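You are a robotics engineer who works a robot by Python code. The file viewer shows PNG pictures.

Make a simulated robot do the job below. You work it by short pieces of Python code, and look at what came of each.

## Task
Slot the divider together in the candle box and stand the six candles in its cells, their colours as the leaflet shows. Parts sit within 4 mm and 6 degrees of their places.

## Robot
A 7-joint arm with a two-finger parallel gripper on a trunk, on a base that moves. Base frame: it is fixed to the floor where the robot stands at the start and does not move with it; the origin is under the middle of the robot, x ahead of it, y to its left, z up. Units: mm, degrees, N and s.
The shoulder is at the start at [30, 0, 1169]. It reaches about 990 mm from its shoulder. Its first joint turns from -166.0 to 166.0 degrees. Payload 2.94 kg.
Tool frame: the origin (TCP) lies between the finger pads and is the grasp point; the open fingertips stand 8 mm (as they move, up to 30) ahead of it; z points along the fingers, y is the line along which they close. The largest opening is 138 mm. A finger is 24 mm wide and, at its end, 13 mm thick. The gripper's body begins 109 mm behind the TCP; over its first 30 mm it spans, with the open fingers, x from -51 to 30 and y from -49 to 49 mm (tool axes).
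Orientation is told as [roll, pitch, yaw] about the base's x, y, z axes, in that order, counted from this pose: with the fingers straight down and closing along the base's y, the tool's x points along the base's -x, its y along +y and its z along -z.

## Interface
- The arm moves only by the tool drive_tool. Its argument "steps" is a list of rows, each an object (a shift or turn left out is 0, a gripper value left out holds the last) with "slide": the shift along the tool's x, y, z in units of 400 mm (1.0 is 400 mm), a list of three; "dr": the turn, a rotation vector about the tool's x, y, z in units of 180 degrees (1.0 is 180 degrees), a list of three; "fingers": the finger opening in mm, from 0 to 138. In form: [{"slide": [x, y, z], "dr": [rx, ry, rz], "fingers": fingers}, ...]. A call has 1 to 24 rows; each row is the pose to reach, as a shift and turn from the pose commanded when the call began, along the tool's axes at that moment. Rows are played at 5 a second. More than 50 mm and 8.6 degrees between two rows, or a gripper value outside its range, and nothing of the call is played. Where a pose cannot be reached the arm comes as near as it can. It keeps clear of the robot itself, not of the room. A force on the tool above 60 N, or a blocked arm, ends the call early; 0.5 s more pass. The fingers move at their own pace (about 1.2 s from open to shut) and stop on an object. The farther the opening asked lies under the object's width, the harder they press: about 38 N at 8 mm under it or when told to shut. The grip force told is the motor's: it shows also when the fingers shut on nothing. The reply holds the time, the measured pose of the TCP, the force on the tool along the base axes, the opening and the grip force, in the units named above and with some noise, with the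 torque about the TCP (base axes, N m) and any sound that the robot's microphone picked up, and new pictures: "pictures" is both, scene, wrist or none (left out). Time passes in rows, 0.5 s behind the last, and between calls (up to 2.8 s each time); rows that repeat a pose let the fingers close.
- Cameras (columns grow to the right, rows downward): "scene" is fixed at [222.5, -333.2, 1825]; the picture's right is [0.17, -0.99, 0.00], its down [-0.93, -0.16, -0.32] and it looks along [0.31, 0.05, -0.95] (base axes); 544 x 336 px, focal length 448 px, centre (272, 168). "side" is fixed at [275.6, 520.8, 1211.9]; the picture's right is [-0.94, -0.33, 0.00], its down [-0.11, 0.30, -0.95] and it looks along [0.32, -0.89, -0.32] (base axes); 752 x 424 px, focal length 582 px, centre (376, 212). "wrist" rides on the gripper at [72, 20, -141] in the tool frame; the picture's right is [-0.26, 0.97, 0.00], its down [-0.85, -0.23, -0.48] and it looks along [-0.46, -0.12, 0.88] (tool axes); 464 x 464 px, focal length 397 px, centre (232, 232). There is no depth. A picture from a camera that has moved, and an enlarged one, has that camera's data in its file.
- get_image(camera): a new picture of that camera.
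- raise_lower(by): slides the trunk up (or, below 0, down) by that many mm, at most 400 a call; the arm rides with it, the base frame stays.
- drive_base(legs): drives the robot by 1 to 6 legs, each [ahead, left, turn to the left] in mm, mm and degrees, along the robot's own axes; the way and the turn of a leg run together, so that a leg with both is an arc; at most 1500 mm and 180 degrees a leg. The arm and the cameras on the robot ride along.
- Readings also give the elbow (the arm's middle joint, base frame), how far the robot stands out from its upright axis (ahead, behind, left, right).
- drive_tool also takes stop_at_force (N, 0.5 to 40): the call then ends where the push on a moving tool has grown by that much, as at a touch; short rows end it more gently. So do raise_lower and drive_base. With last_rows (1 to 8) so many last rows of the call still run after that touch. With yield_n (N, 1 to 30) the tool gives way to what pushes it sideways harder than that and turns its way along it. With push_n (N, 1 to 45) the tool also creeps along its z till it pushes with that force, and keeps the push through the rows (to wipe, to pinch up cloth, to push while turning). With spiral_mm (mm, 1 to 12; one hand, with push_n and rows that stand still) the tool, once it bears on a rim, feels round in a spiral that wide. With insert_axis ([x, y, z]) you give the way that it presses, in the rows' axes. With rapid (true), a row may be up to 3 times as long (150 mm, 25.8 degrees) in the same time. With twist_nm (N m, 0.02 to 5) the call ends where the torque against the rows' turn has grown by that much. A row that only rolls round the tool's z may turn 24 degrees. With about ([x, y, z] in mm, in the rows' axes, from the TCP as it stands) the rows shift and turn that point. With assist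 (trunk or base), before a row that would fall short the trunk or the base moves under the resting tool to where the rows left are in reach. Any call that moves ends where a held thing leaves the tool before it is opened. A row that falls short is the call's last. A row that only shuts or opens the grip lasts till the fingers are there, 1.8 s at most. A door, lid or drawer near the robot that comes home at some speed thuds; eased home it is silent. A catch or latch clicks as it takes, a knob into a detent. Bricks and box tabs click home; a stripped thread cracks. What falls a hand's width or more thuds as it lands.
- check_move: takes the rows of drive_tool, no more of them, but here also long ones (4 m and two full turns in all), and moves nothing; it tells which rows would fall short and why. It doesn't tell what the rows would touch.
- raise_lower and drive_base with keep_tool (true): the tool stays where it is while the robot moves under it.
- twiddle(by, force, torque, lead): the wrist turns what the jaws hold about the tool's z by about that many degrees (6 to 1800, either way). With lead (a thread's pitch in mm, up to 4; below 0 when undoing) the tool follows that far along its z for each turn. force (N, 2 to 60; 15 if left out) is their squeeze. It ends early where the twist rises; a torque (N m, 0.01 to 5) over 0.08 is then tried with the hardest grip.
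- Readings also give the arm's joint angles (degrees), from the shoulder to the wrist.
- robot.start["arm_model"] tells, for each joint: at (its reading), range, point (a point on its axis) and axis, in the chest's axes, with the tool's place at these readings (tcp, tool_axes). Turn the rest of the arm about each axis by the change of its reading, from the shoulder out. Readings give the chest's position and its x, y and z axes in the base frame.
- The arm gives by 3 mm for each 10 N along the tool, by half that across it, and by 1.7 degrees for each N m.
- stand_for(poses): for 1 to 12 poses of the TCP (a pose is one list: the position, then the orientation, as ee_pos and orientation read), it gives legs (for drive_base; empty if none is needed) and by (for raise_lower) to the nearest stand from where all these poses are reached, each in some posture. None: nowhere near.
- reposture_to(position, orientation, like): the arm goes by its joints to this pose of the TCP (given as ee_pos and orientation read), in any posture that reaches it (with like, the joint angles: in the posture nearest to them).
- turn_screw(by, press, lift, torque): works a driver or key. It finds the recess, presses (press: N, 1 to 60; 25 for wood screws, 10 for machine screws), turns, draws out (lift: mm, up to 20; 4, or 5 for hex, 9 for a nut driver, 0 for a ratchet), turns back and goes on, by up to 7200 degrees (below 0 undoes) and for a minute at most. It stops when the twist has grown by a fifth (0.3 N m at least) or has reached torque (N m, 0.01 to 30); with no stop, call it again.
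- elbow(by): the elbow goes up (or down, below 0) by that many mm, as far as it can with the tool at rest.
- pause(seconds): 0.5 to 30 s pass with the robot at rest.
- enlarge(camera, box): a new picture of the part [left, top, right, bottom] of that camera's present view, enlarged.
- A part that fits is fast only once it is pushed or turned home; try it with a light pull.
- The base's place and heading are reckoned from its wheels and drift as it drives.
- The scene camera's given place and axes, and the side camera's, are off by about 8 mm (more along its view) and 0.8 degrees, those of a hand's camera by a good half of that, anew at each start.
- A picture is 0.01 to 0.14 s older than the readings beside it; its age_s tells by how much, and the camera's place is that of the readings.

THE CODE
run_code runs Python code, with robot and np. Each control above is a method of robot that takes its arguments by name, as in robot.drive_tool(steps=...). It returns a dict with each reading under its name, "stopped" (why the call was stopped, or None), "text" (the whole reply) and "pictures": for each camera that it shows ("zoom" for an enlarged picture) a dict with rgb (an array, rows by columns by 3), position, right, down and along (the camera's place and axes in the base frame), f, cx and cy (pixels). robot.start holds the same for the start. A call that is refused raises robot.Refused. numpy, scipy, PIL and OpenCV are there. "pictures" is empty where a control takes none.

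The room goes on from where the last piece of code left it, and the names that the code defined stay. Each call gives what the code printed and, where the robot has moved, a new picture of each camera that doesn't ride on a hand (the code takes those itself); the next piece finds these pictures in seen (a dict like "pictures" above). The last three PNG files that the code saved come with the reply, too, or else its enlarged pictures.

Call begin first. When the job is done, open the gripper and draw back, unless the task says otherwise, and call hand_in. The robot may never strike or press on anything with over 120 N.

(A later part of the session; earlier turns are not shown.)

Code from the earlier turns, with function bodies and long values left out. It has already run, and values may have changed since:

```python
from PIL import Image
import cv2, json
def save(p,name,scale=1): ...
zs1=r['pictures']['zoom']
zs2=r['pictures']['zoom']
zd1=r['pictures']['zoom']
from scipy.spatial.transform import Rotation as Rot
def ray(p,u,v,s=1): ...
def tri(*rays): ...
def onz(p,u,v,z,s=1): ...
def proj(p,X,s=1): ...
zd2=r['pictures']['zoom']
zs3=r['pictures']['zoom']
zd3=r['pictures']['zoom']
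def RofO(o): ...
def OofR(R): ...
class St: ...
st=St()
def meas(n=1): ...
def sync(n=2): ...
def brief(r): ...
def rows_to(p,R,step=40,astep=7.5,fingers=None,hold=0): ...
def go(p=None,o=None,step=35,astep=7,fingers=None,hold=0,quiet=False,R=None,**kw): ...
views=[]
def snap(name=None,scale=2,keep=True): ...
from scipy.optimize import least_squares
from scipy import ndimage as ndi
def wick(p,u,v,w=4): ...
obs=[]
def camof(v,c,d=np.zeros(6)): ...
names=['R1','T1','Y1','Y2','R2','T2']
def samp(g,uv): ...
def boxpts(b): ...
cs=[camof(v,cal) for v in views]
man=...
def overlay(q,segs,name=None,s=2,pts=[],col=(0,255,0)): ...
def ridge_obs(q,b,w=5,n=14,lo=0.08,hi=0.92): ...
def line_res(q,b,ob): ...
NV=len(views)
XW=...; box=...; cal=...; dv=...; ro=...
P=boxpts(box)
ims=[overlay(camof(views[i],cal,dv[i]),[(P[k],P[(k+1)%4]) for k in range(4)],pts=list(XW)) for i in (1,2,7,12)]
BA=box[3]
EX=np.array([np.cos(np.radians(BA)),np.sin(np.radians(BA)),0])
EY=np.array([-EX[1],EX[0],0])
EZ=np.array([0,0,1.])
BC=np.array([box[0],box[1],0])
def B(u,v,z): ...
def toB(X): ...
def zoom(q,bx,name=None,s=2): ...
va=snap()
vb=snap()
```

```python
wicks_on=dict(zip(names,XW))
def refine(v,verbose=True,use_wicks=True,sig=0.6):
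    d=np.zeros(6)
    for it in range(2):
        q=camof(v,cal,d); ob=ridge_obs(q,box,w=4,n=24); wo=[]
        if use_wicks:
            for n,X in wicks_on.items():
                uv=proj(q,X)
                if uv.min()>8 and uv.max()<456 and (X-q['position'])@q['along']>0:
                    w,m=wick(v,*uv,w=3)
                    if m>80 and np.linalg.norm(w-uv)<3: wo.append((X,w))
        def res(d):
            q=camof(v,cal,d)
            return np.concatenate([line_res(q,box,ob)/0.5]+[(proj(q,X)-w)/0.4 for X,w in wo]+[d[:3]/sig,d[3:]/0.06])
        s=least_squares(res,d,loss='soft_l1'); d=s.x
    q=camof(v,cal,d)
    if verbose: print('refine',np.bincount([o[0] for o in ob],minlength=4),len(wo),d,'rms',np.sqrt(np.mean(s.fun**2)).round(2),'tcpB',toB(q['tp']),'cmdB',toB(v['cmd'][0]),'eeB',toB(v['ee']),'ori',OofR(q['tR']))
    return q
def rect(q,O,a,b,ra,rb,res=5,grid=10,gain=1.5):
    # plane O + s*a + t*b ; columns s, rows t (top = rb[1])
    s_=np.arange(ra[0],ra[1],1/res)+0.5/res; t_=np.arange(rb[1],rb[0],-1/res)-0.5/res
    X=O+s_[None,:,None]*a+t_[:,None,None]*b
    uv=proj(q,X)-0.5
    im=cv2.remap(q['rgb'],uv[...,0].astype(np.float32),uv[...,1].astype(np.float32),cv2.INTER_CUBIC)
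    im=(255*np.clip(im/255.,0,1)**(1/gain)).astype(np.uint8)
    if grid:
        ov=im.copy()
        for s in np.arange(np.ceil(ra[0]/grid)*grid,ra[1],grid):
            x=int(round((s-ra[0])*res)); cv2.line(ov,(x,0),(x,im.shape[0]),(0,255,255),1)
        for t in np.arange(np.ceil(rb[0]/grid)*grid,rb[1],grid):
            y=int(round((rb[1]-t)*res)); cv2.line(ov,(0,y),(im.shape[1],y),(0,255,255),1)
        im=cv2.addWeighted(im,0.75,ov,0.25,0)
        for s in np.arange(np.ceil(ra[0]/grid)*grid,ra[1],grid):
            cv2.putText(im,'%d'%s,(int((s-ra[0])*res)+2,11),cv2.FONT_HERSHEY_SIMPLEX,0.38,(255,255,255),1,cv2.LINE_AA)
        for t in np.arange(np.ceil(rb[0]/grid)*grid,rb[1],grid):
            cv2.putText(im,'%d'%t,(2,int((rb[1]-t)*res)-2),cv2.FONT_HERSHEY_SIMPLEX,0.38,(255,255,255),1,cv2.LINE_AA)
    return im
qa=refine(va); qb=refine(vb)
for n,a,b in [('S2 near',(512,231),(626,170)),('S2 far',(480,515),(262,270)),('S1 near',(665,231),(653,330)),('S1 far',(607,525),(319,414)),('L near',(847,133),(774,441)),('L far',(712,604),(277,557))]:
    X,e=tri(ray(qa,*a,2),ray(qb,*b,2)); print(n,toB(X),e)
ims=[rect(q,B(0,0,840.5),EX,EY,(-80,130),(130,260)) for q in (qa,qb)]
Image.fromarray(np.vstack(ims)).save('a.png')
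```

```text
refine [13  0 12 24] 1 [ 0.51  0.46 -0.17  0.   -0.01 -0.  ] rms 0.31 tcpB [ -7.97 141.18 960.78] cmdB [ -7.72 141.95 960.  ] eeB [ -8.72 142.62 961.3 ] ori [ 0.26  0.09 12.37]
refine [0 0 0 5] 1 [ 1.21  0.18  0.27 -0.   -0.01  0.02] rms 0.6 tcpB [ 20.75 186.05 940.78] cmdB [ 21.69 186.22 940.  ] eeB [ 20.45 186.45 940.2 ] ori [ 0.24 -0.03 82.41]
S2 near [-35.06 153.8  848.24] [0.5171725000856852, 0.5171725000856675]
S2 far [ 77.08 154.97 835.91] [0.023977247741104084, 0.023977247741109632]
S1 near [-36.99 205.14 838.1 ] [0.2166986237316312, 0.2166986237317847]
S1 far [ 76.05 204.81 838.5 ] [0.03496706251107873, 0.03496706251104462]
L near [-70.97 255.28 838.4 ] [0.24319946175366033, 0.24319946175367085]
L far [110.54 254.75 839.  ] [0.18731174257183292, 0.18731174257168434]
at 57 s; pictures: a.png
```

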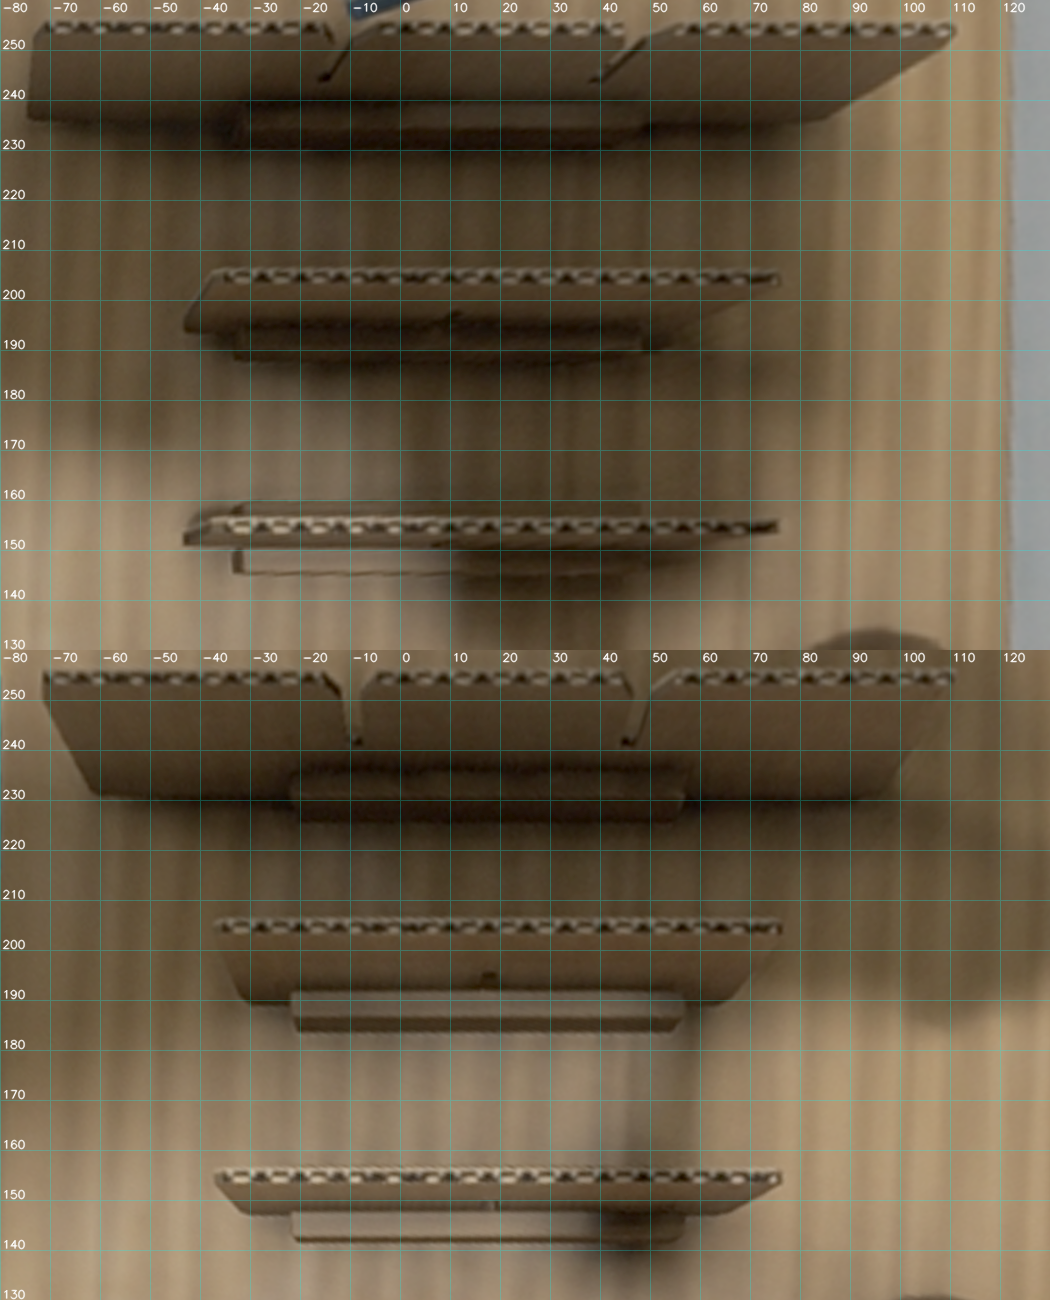

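```python
def fixcam(p,c):
    C=np.array([p['right'],p['down'],p['along']]).T; 
    U,_,Vt=np.linalg.svd(C); C=U@Vt
    C=Rot.from_rotvec(c[3:],degrees=True).as_matrix()@C
    q=dict(p); q.update(position=np.array(p['position'])+c[:3],right=C[:,0],down=C[:,1],along=C[:,2]); return q
hw,hl=box[4]+1.4,box[5]+1.4; ZB=box[2]
sob=[(zd1,1.5,(149,302),B(hw,hl,ZB)),(zd1,1.5,(557,51),B(hw,-hl,ZB)),(zd1,1.5,(935,124),B(-hw,-hl,ZB)),(zd1,1.5,(577,405),B(-hw,hl,ZB)),(zd1,1.5,(255,46),XW[1]),
(zd3,1.5,(313,204),XW[2]),(zd3,1.5,(489,90),XW[3]),(zd3,1.5,(638,308),XW[4]),(zd3,1.5,(811,232),XW[5]),
(zd2,1.5,(177,203),B(108.5,254.4,840)),(zd2,1.5,(804,396),B(-69.5,254.4,840)),(zd2,1.5,(439,148),B(73.5,204.6,840)),(zd2,1.5,(808,251),B(-34.5,204.6,840)),(zd2,1.5,(574,66),B(73.5,154.7,840)),(zd2,1.5,(931,158),B(-34.5,154.7,840))]
def res(c): return np.concatenate([(proj(fixcam(p,c),X,s)-uv)/3 for p,s,uv,X in sob]+[c[:3]/20,c[3:]/2])
s=least_squares(res,np.zeros(6),loss='soft_l1'); cside=s.x; print(cside,(s.fun*3).round(1))
cob=[(zs2,2,(362,75),B(hw,hl,ZB)),(zs2,2,(876,215),B(hw,-hl,ZB)),(zs2,2,(786,524),B(-hw,-hl,ZB)),(zs2,2,(254,375),B(-hw,hl,ZB)),(zs2,2,(736,11),XW[1]),(zs1,2,(583,124),XW[0]),(zs3,2,(469,174),XW[2]),(zs3,2,(790,247),XW[3]),(zs3,2,(303,425),XW[4]),(zs3,2,(499,527),XW[5]),(zs1,2,(294,66),B(108.5,254.4,840)),(zs1,2,(164,381),B(-69.5,254.4,840))]
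def res(c): return np.concatenate([(proj(fixcam(p,c),X,s)-uv)/2 for p,s,uv,X in cob]+[c[:3]/20,c[3:]/2])
s=least_squares(res,np.zeros(6),loss='soft_l1'); cscene=s.x; print(cscene,(s.fun*2).round(1))
def sidez(X,half,name=None,s=1.5,cam='side'):
    P=robot.start['pictures'][cam]; c=cside if cam=='side' else cscene
    uv=proj(fixcam(P,c),X); H,W=P['rgb'].shape[:2]; hx=half*W/H
    z=robot.enlarge(camera=cam,box=[int(max(0,uv[0]-hx)),int(max(0,uv[1]-half)),int(min(W,uv[0]+hx)),int(min(H,uv[1]+half))])['pictures']['zoom']
    if name: save(z,name,s)
    return fixcam(z,c)
q=fixcam(zd2,cside)
ims=[rect(q,B(0,v+1.7,0),-EX,EZ,(-120,85),(780,850),res=5) for v in (254.4,204.6,154.7)]
Image.fromarray(np.vstack(ims)).save('a.png')
q=fixcam(zd3,cside)
Image.fromarray(rect(q,B(0,-89,0),-EX,EZ,(-70,70),(780,850),res=8)).save('b.png')
go(B(19.5,254.4,920),[0,0,BA],fingers=20,hold=3)
fz=sidez(st.p+[0,0,10],60,'c.png')
```

```text
[  6.55 -11.13  -3.99  -0.54  -0.03   0.08] [-1.6  0.1 -2.6  0.6  1.6  0.5  3.8  1.2 -1.6 -0.2 -0.4 -0.5 -1.5 -0.7  1.1 -0.2  1.2  0.5  1.5  1.  -1.9 -1.2  1.9 -0.6 -1.6 -0.4  1.9 -0.3 -1.4
  0.2  1.  -1.7 -0.6 -0.8 -0.   0.1]
[-3.09 -2.05 14.77 -0.39 -0.49 -0.68] [-0.7 -1.4  0.5  0.5 -0.   2.4 -0.5 -0.5  0.7 -0.3  0.4  0.1  1.4 -1.3 -0.9 -0.   0.1 -0.3 -0.7  0.2 -1.1  3.4  0.8 -0.6 -0.3 -0.2  1.5 -0.4 -0.5
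 -0.7]
clock:59.8 | ee_pos:[672.3, -22.0, 920.4] | orientation:[0.1, 0.0, -7.5] | wrist_force:[0.8, 1.0, 0.1] | moment:[0.01, 0.01, 0.01] | finger_gap:20.0 | finger_force:0.0 | joint angles:[-34.3, 45.9, -19.5, 88.0, 18.5, 49.3, 15.7] | stopped: None
   >> mean force: [-0.11, 0.06, 0.43]
   >> joints allow a turn about the tool's z of: [180.0, -240.0]
at 60 s; pictures: scene, side, a.png, b.png, c.png
```

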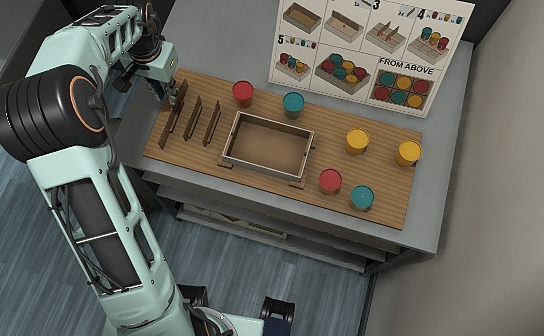

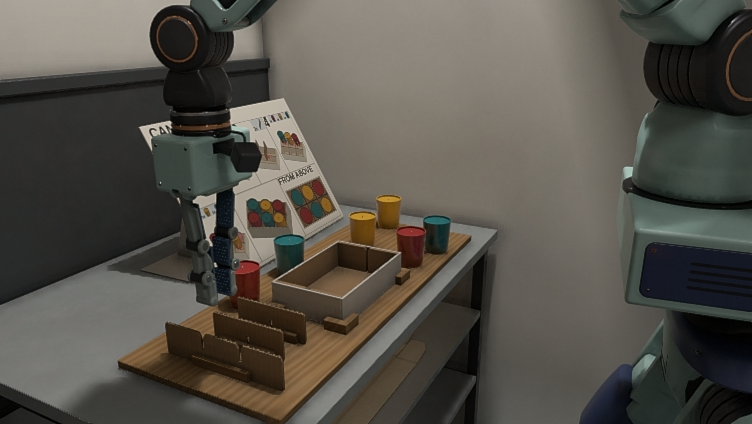

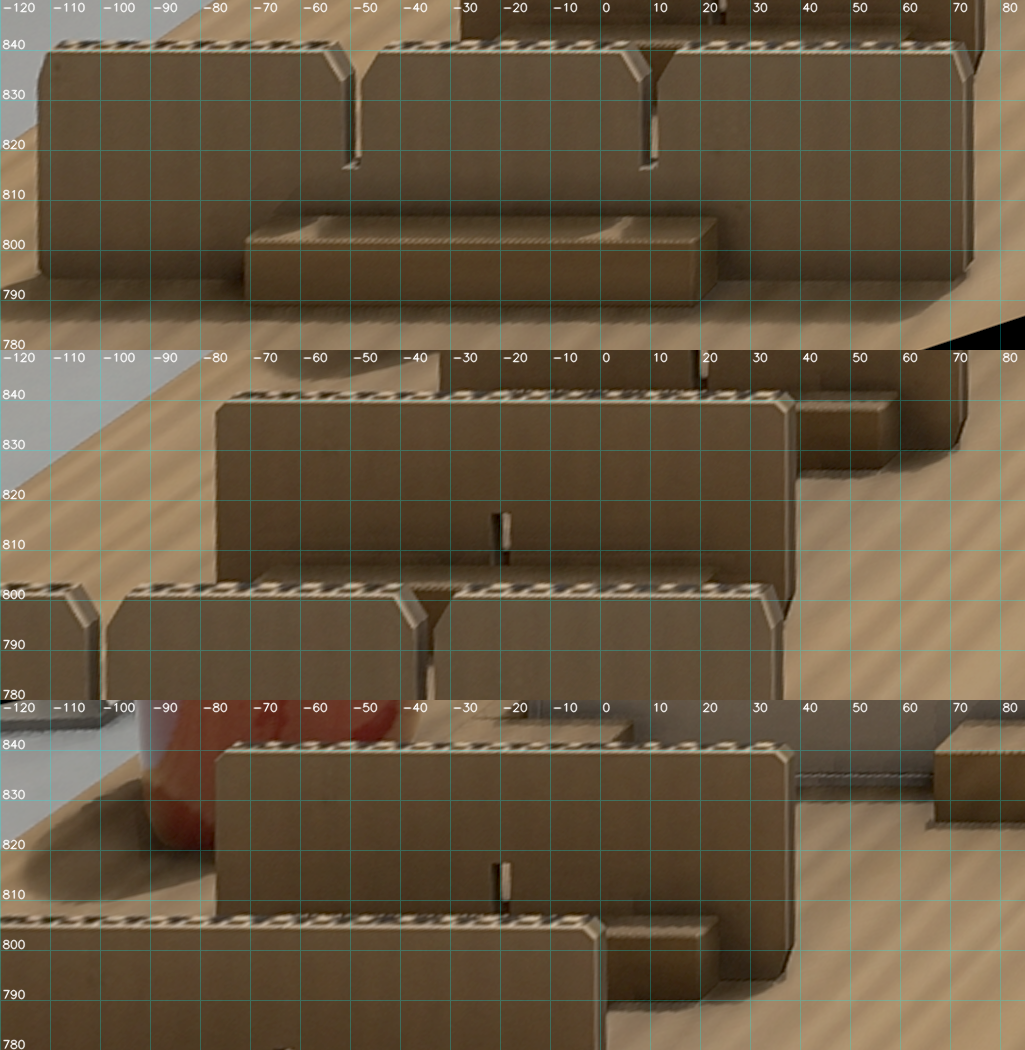

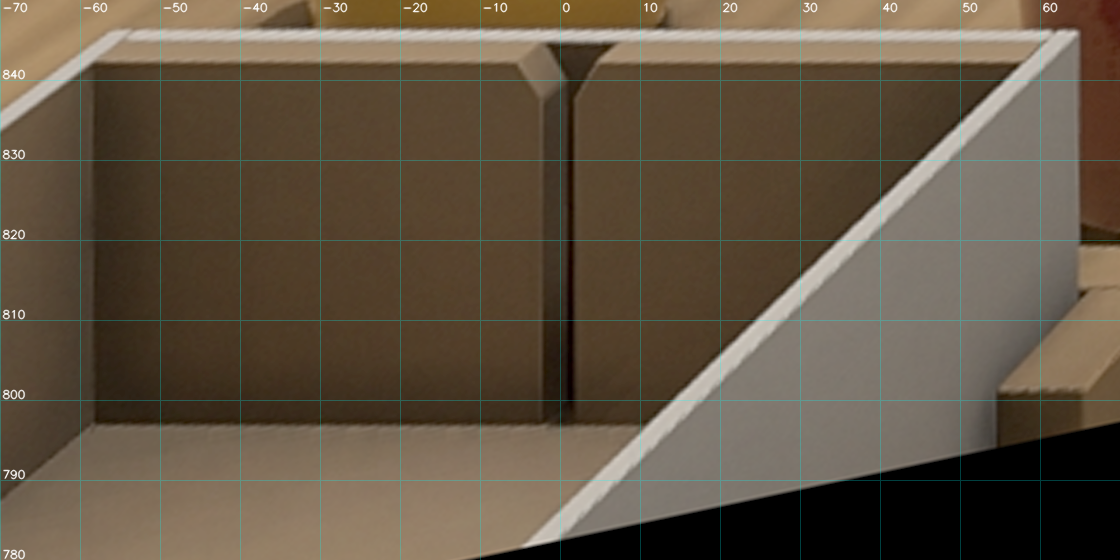

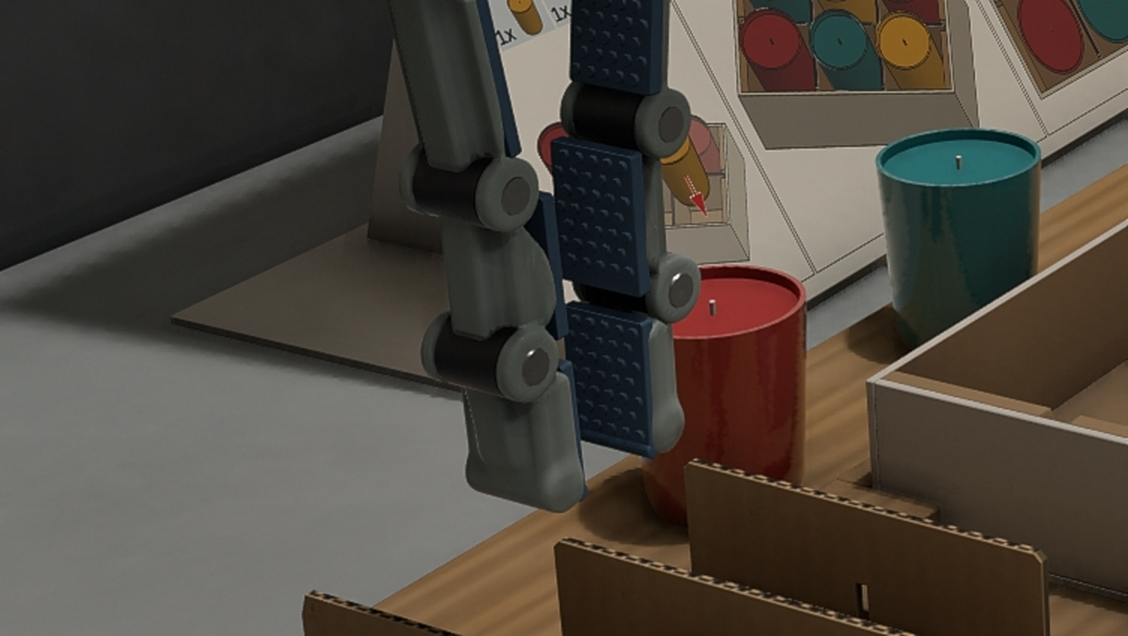

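```python
go(B(-10,215,950),[0,0,118],fingers=62,hold=2)
ims=[];imw=[]
for g in (62,50,20,3):
    r=go(fingers=g,hold=4,quiet=True); v=snap(keep=False); q=camof(v,cal)
    z=sidez(st.p+[0,0,0],48)
    print(g,r['finger_gap'],r['finger_force'],toB(q['tp']),toB(v['ee']))
    sgn=np.sign((z['position']-st.p)@st.R[:,0])
    ims.append(rect(z,st.p+st.R[:,0]*11*sgn,st.R[:,1],EZ,(-55,55),(-40,40),res=6))
    imw.append(v['rgb']); 
    if g==3: vclosed=v
Image.fromarray(np.vstack([np.hstack(ims[:2]),np.hstack(ims[2:])])).save('a.png')
Image.fromarray(np.vstack([np.hstack(imw[:2]),np.hstack(imw[2:])])).save('b.png')
```

```text
clock:63.9 | ee_pos:[637.2, -55.6, 949.3] | orientation:[0.1, -0.1, 118.2] | wrist_force:[-0.1, -0.6, -0.9] | moment:[-0.01, -0.04, -0.01] | finger_gap:60.9 | finger_force:0.0 | joint angles:[-12.2, 36.0, 9.0, 98.4, -7.3, 46.2, -93.5] | stopped: None
   >> mean force: [-0.19, 0.04, 0.43]
   >> joints allow a turn about the tool's z of: [310.0, -120.0]
62 61.6 0.0 [ -9.49 214.17 949.42] [-10.42 216.74 949.5 ]
50 49.3 0.1 [ -9.49 214.17 949.42] [-10.42 216.74 949.5 ]
20 20.4 0.1 [ -9.49 214.17 949.42] [-10.42 216.74 949.5 ]
3 3.1 0.1 [ -9.49 214.17 949.42] [-10.42 216.74 949.5 ]
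at 72 s; pictures: scene, side, a.png, b.png
```

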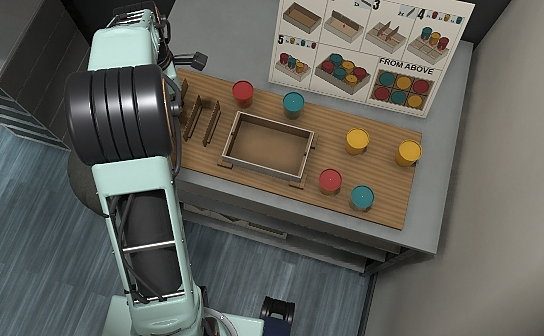

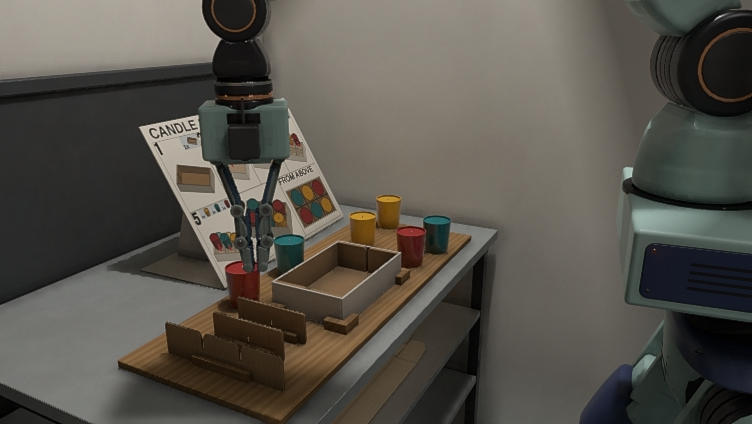

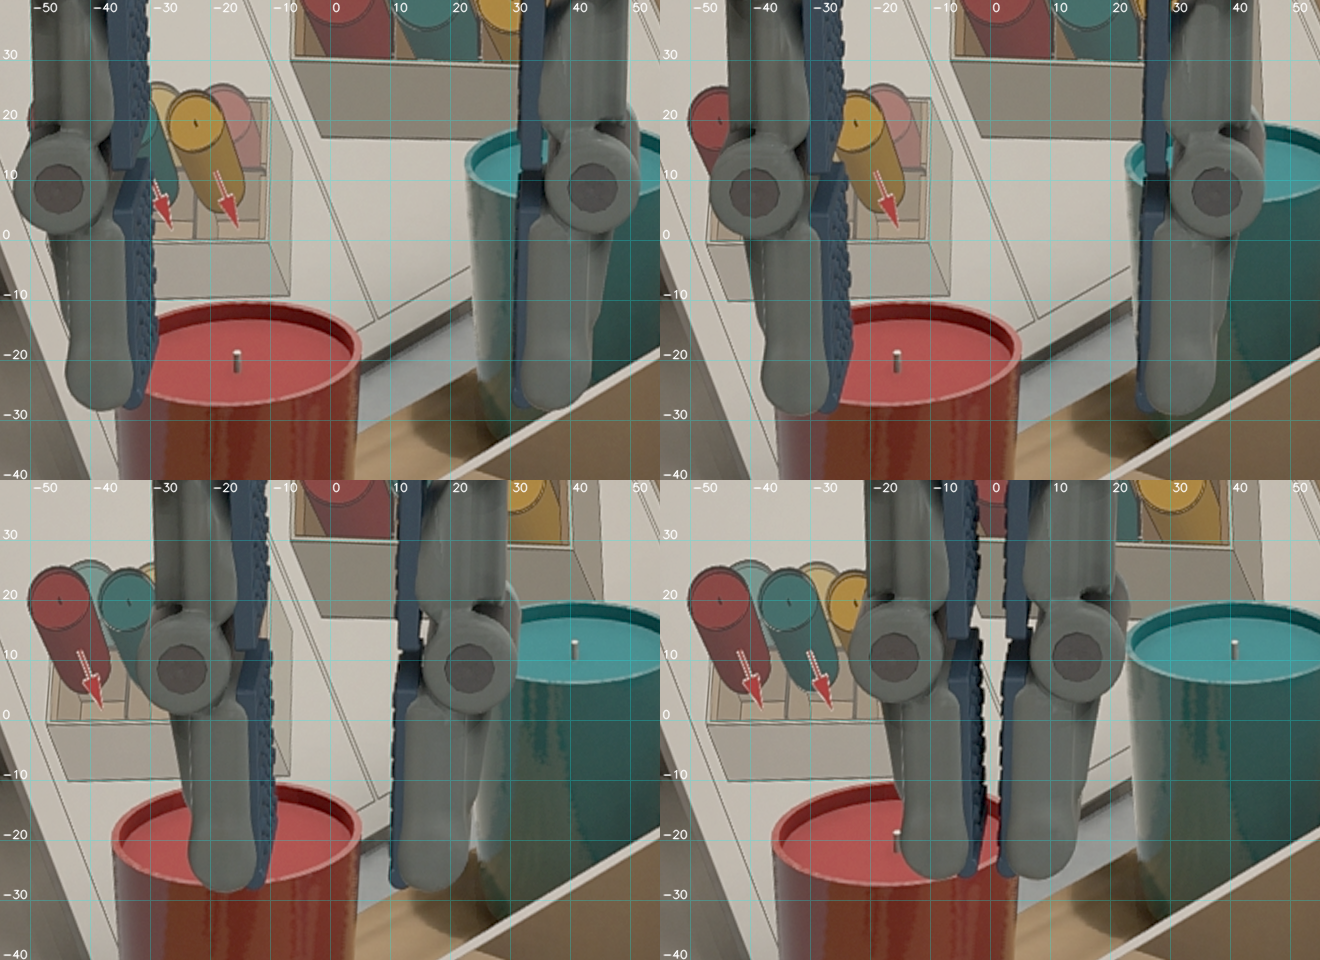

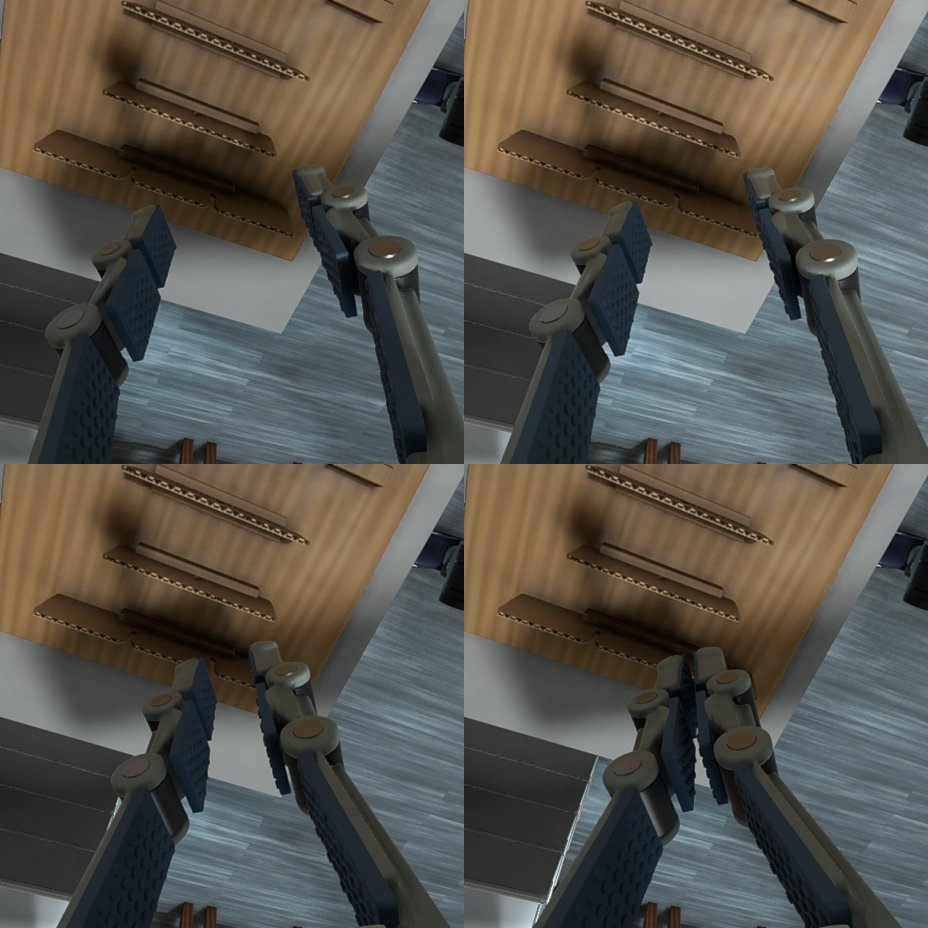

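```python
go(B(19.7,254.4,900),[0,0,BA],fingers=20,hold=2)
v=snap('a.png'); q=refine(v)
r=go(B(19.7,254.4,845),step=10,stop_at_force=6,hold=1)
v=snap('b.png'); q=refine(v)
z=sidez(B(19.7,254.4,835),55,'c.png')
```

```text
clock:76.3 | ee_pos:[670.5, -20.3, 899.5] | orientation:[-0.1, 0.3, -7.7] | wrist_force:[0.5, -0.9, 0.3] | moment:[0.04, -0.03, 0.04] | finger_gap:20.0 | finger_force:0.1 | joint angles:[-34.7, 48.2, -20.0, 88.0, 20.3, 47.7, 14.8] | stopped: None
   >> mean force: [0.26, -0.01, -0.15]
   >> joints allow a turn about the tool's z of: [180.0, -240.0]
refine [0 0 0 0] 1 [ 0.05  0.93 -0.87  0.02  0.01  0.01] rms 0.78 tcpB [ 19.4  253.81 899.35] cmdB [ 19.7 254.4 900. ] eeB [ 18.06 255.95 899.6 ] ori [-0.08  0.15 -7.52]
clock:79.5 | ee_pos:[672.2, -21.1, 843.1] | orientation:[-0.1, 0.3, -7.5] | wrist_force:[0.2, -0.3, -0.1] | moment:[0.02, 0.03, 0.01] | finger_gap:20.0 | finger_force:0.1 | joint angles:[-33.3, 54.1, -17.8, 87.1, 21.6, 42.5, 13.8] | stopped: None
   >> joints allow a turn about the tool's z of: [180.0, -240.0]
refine [0 0 0 0] 0 [0. 0. 0. 0. 0. 0.] rms 0.0 tcpB [ 20.15 254.67 843.49] cmdB [ 19.7 254.4 845. ] eeB [ 19.65 255.35 843.5 ] ori [ 0.08  0.19 -7.58]
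at 80 s; pictures: scene, side, a.png, b.png, c.png
```

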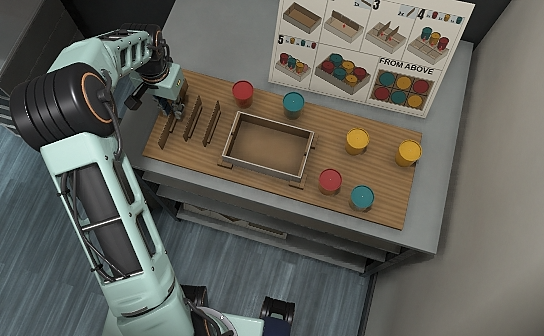

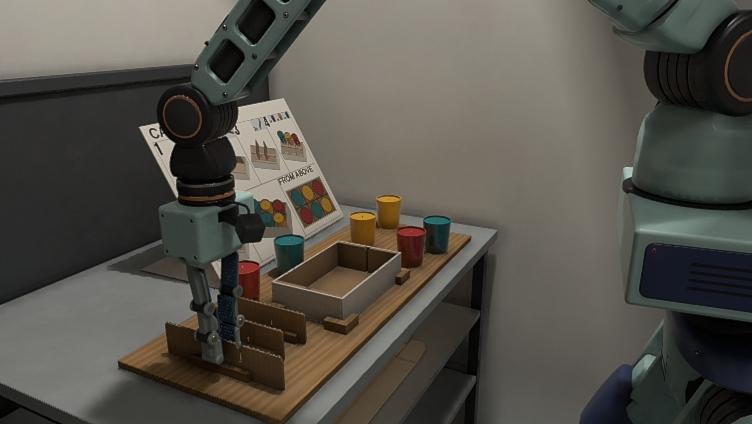

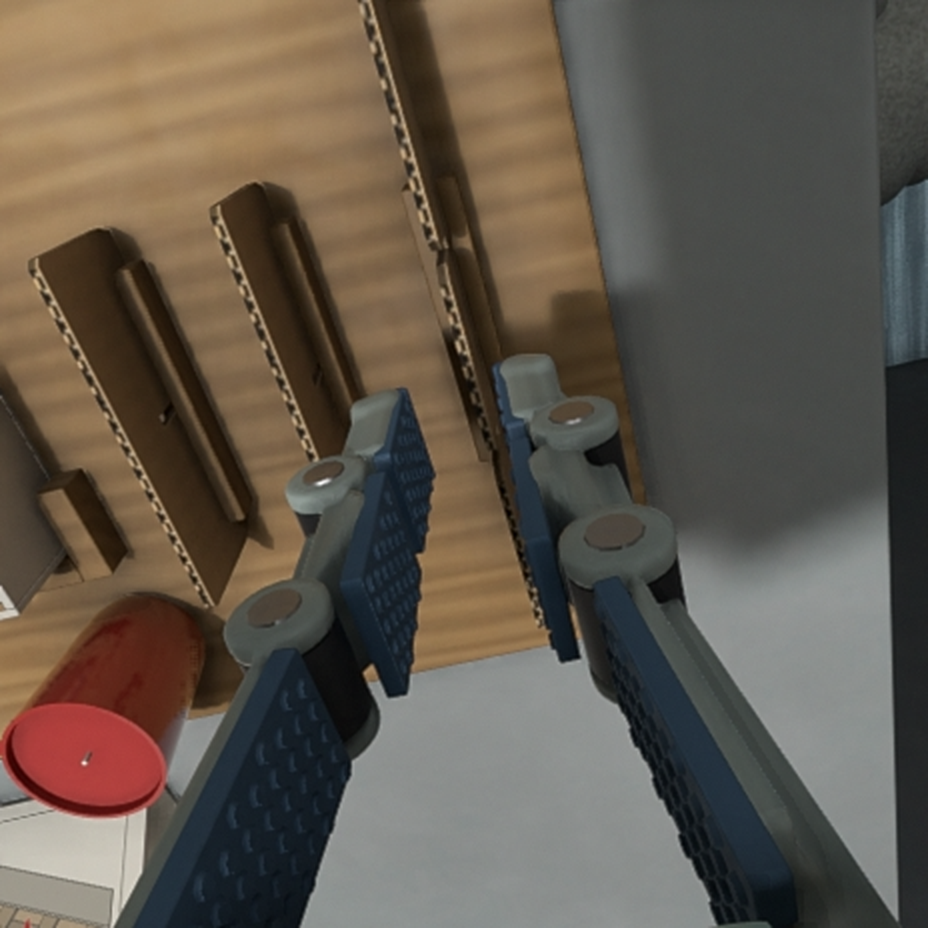

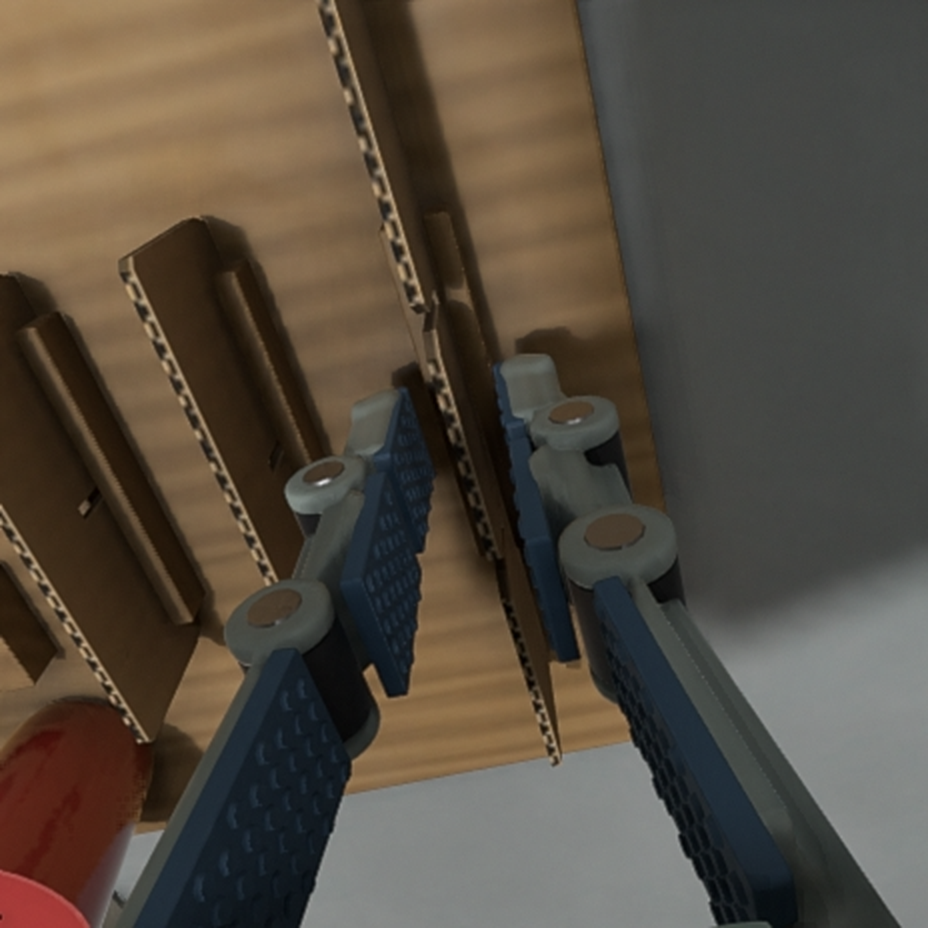

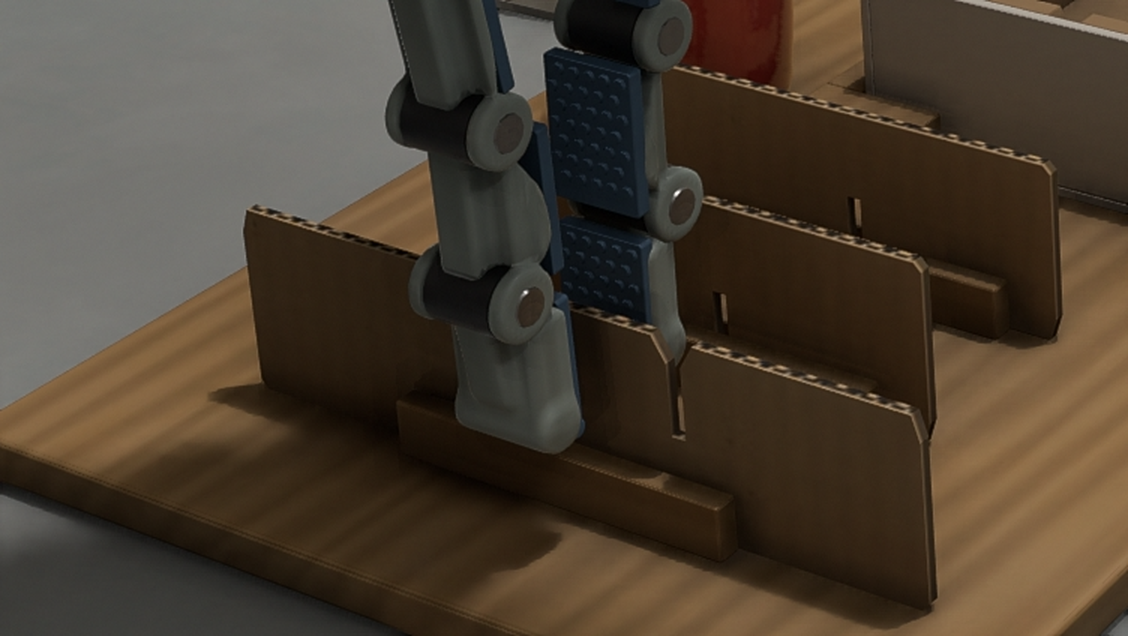

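```python
r=go(fingers=8,hold=2,quiet=True)
r=go(fingers=0,hold=4)
v=snap('a.png'); q=refine(v); print(st.last['text'])
gripL=dict(p=q['tp'],R=q['tR'])
r=go(st.p+[0,0,25],step=5,stop_at_force=15,hold=2)
if not r['stopped']:
    r=go(st.p+[0,0,70],step=20,hold=2)
v=snap('b.png'); q=refine(v); vL=v
z=sidez(st.p+[0,0,-25],55,'c.png')
```

```text
clock:82.7 | ee_pos:[672.1, -21.1, 843.5] | orientation:[-0.1, 0.3, -7.6] | wrist_force:[-0.3, -0.1, 0.5] | moment:[-0.02, 0.01, -0.04] | finger_gap:2.5 | finger_force:34.4 | joint angles:[-33.3, 54.0, -17.8, 87.1, 21.6, 42.5, 13.8] | stopped: None
   >> mean force: [-0.03, 0.0, 0.25]
   >> joints allow a turn about the tool's z of: [180.0, -240.0]
refine [0 0 0 0] 0 [0. 0. 0. 0. 0. 0.] rms 0.0 tcpB [ 20.15 254.69 843.49] cmdB [ 19.7 254.4 845. ] eeB [ 19.64 255.45 843.5 ] ori [ 0.09  0.19 -7.58]
clock: 82.7
ee_pos: [672.1, -21.1, 843.5]
orientation: [-0.1, 0.3, -7.6]
wrist_force: [-0.3, -0.1, 0.5]
mean force: [-0.03, 0.0, 0.25]
moment: [-0.02, 0.01, -0.04]
finger_gap: 2.5
finger_force: 34.4
joint angles: [-33.3, 54.0, -17.8, 87.1, 21.6, 42.5, 13.8]
elbow: [417.6, -60.2, 1352.1]
joints allow a turn about the tool's z of: [180.0, -240.0]
trunk travel left (down, up): [-389.0, 65.0]
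robot x, y, heading: [119.3, -218.1, 0.0]
stands out: [603.0, 283.0, 283.0, 283.0]
chest position: [121.3, -223.5, 1168.6]
chest axes: [[1.0, 0.0008, 0.0], [-0.0008, 1.0, 0.0], [0.0, 0.0, 1.0]]
clock:84.9 | ee_pos:[670.9, -22.2, 869.5] | orientation:[-0.1, 0.2, -7.6] | wrist_force:[-0.3, 0.0, 0.4] | moment:[0.02, -0.01, -0.02] | finger_gap:2.5 | finger_force:35.1 | joint angles:[-33.8, 51.2, -18.5, 87.6, 20.7, 44.8, 14.5] | stopped: None
   >> mean force: [-0.3, 0.1, 0.32]
   >> joints allow a turn about the tool's z of: [180.0, -240.0]
clock:86.2 | ee_pos:[672.5, -19.6, 940.6] | orientation:[-0.1, 0.2, -7.5] | wrist_force:[0.0, 0.0, -0.3] | moment:[-0.03, -0.01, -0.02] | finger_gap:2.5 | finger_force:34.7 | joint angles:[-35.9, 44.7, -21.8, 87.1, 19.4, 52.2, 15.4] | stopped: None
   >> mean force: [-0.17, 0.47, 0.44]
   >> joints allow a turn about the tool's z of: [180.0, -240.0]
refine [1 0 0 6] 1 [-2.14 -0.24 -0.12  0.    0.01 -0.02] rms 0.94 tcpB [ 20.39 256.96 940.13] cmdB [ 19.7 254.4 940. ] eeB [ 19.74 256.98 940.3 ] ori [-0.19  0.23 -7.57]
at 87 s; pictures: scene, side, a.png, b.png, c.png
```

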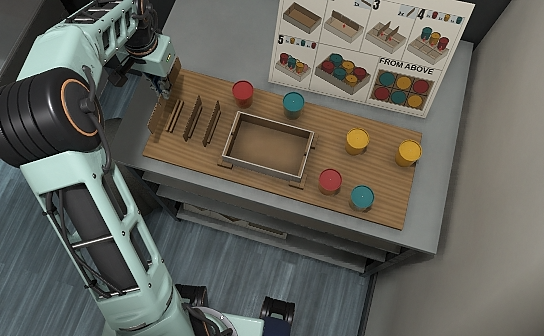

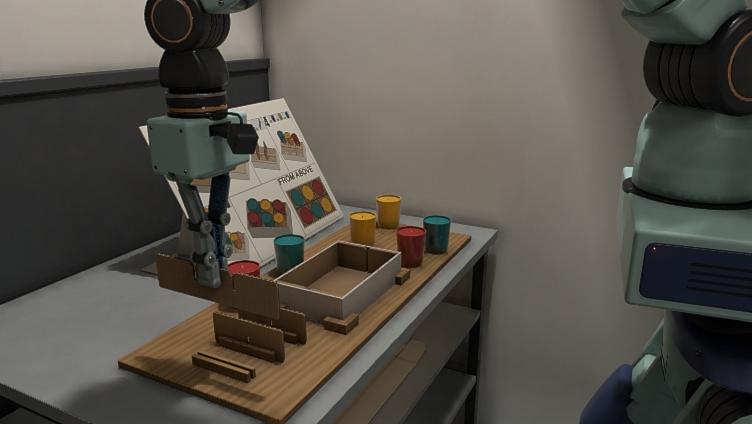

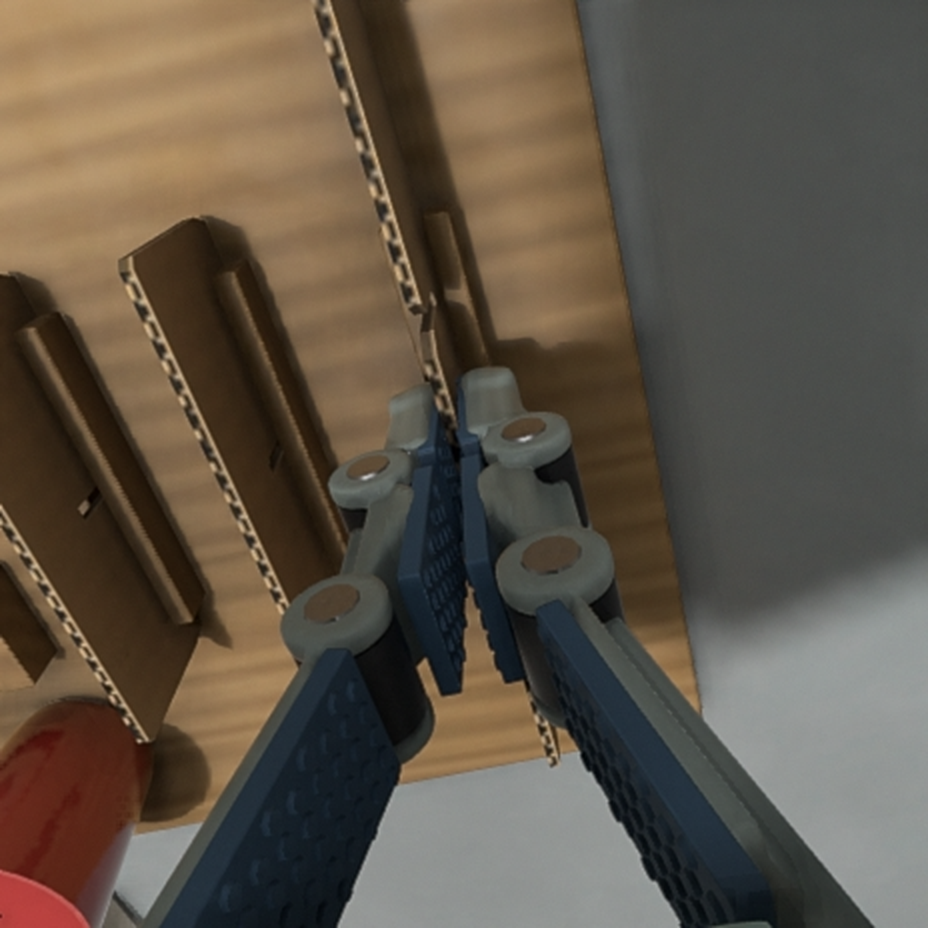

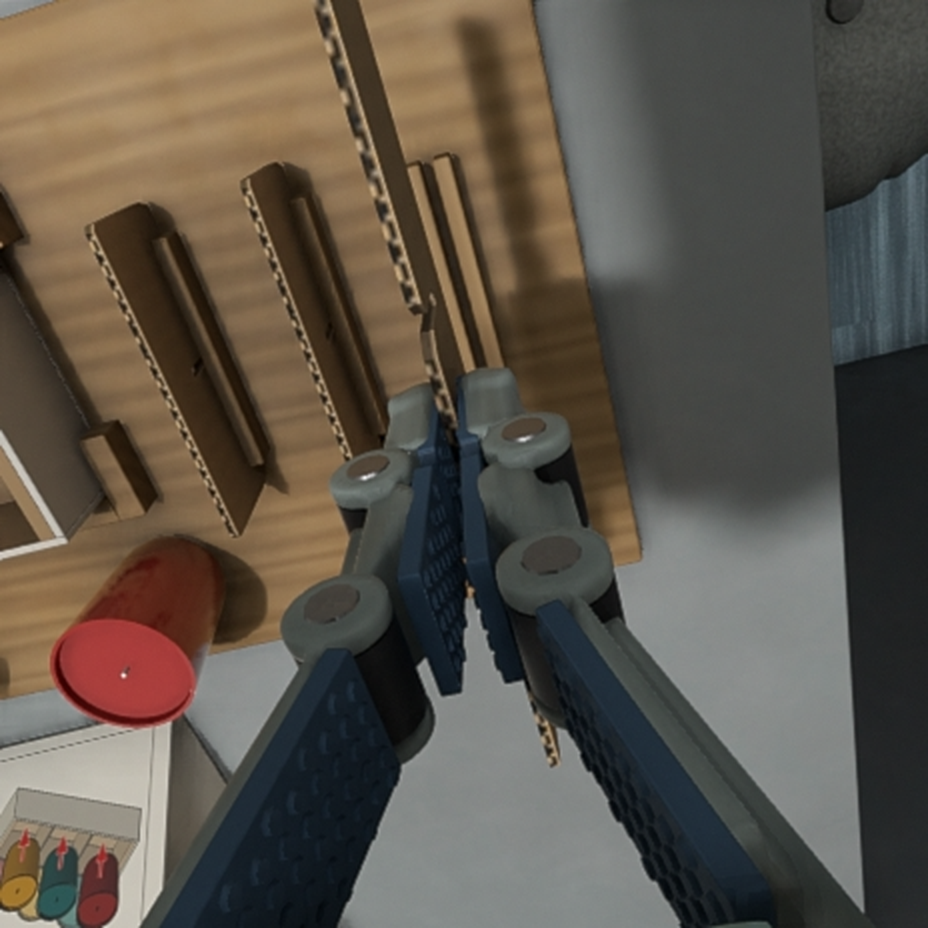

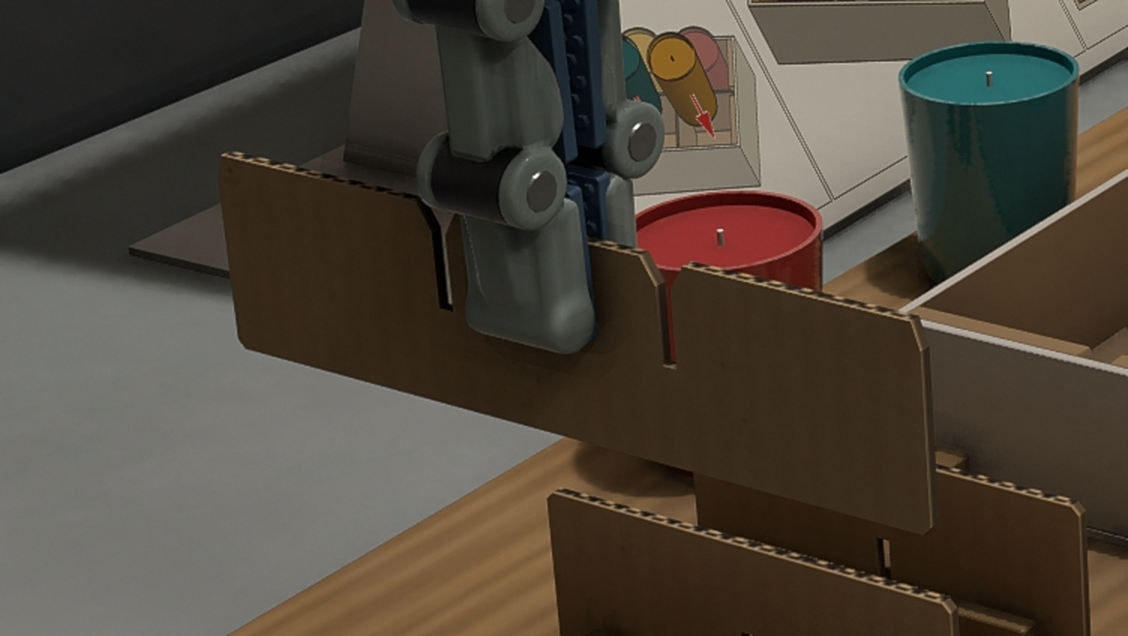

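```python
print(robot.check_move(steps=rows_to(B(0,0,940),RofO([0,0,BA+90])))['text'])
go(B(0,0,940),[0,0,BA+90],step=25,astep=6,hold=1)
v=snap('a.png'); q=refine(v,sig=1)
go(B(0,0,898),step=8,hold=2,stop_at_force=4)
v=snap('b.png'); q=refine(v,sig=1)
z=sidez(B(0,0,850),55,'c.png')
```

```text
every row is in reach
clock:90.2 | ee_pos:[617.7, -271.7, 939.7] | orientation:[0.1, -0.2, 82.7] | wrist_force:[-0.7, -0.5, 0.5] | moment:[-0.01, 0.0, 0.02] | finger_gap:2.5 | finger_force:34.5 | joint angles:[4.7, 31.4, -1.9, 108.5, 1.9, 40.2, -90.2] | stopped: None
   >> joints allow a turn about the tool's z of: [310.0, -130.0]
refine [ 8  6 22  5] 2 [-0.77 -1.06  0.06  0.01  0.01 -0.04] rms 0.27 tcpB [ -1.17  -2.04 940.62] cmdB [  0.  -0. 940.] eeB [ -1.14   0.07 939.6 ] ori [ 0.05 -0.18 82.39]
clock:93.0 | ee_pos:[619.6, -271.8, 896.8] | orientation:[0.1, 0.0, 82.4] | wrist_force:[0.0, -0.3, 0.8] | moment:[0.02, 0.0, 0.01] | finger_gap:2.5 | finger_force:34.3 | joint angles:[4.8, 36.6, -1.5, 108.6, 1.8, 35.0, -89.8] | stopped: None
   >> mean force: [-0.48, 0.35, -0.4]
   >> joints allow a turn about the tool's z of: [310.0, -130.0]
refine [15  4 22 10] 1 [-0.13 -0.34  0.49 -0.   -0.    0.  ] rms 0.2 tcpB [  0.39  -0.94 898.1 ] cmdB [  0.   0. 898.] eeB [  0.79   0.03 896.8 ] ori [ 0.13 -0.24 82.36]
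at 94 s; pictures: scene, side, a.png, b.png, c.png
```

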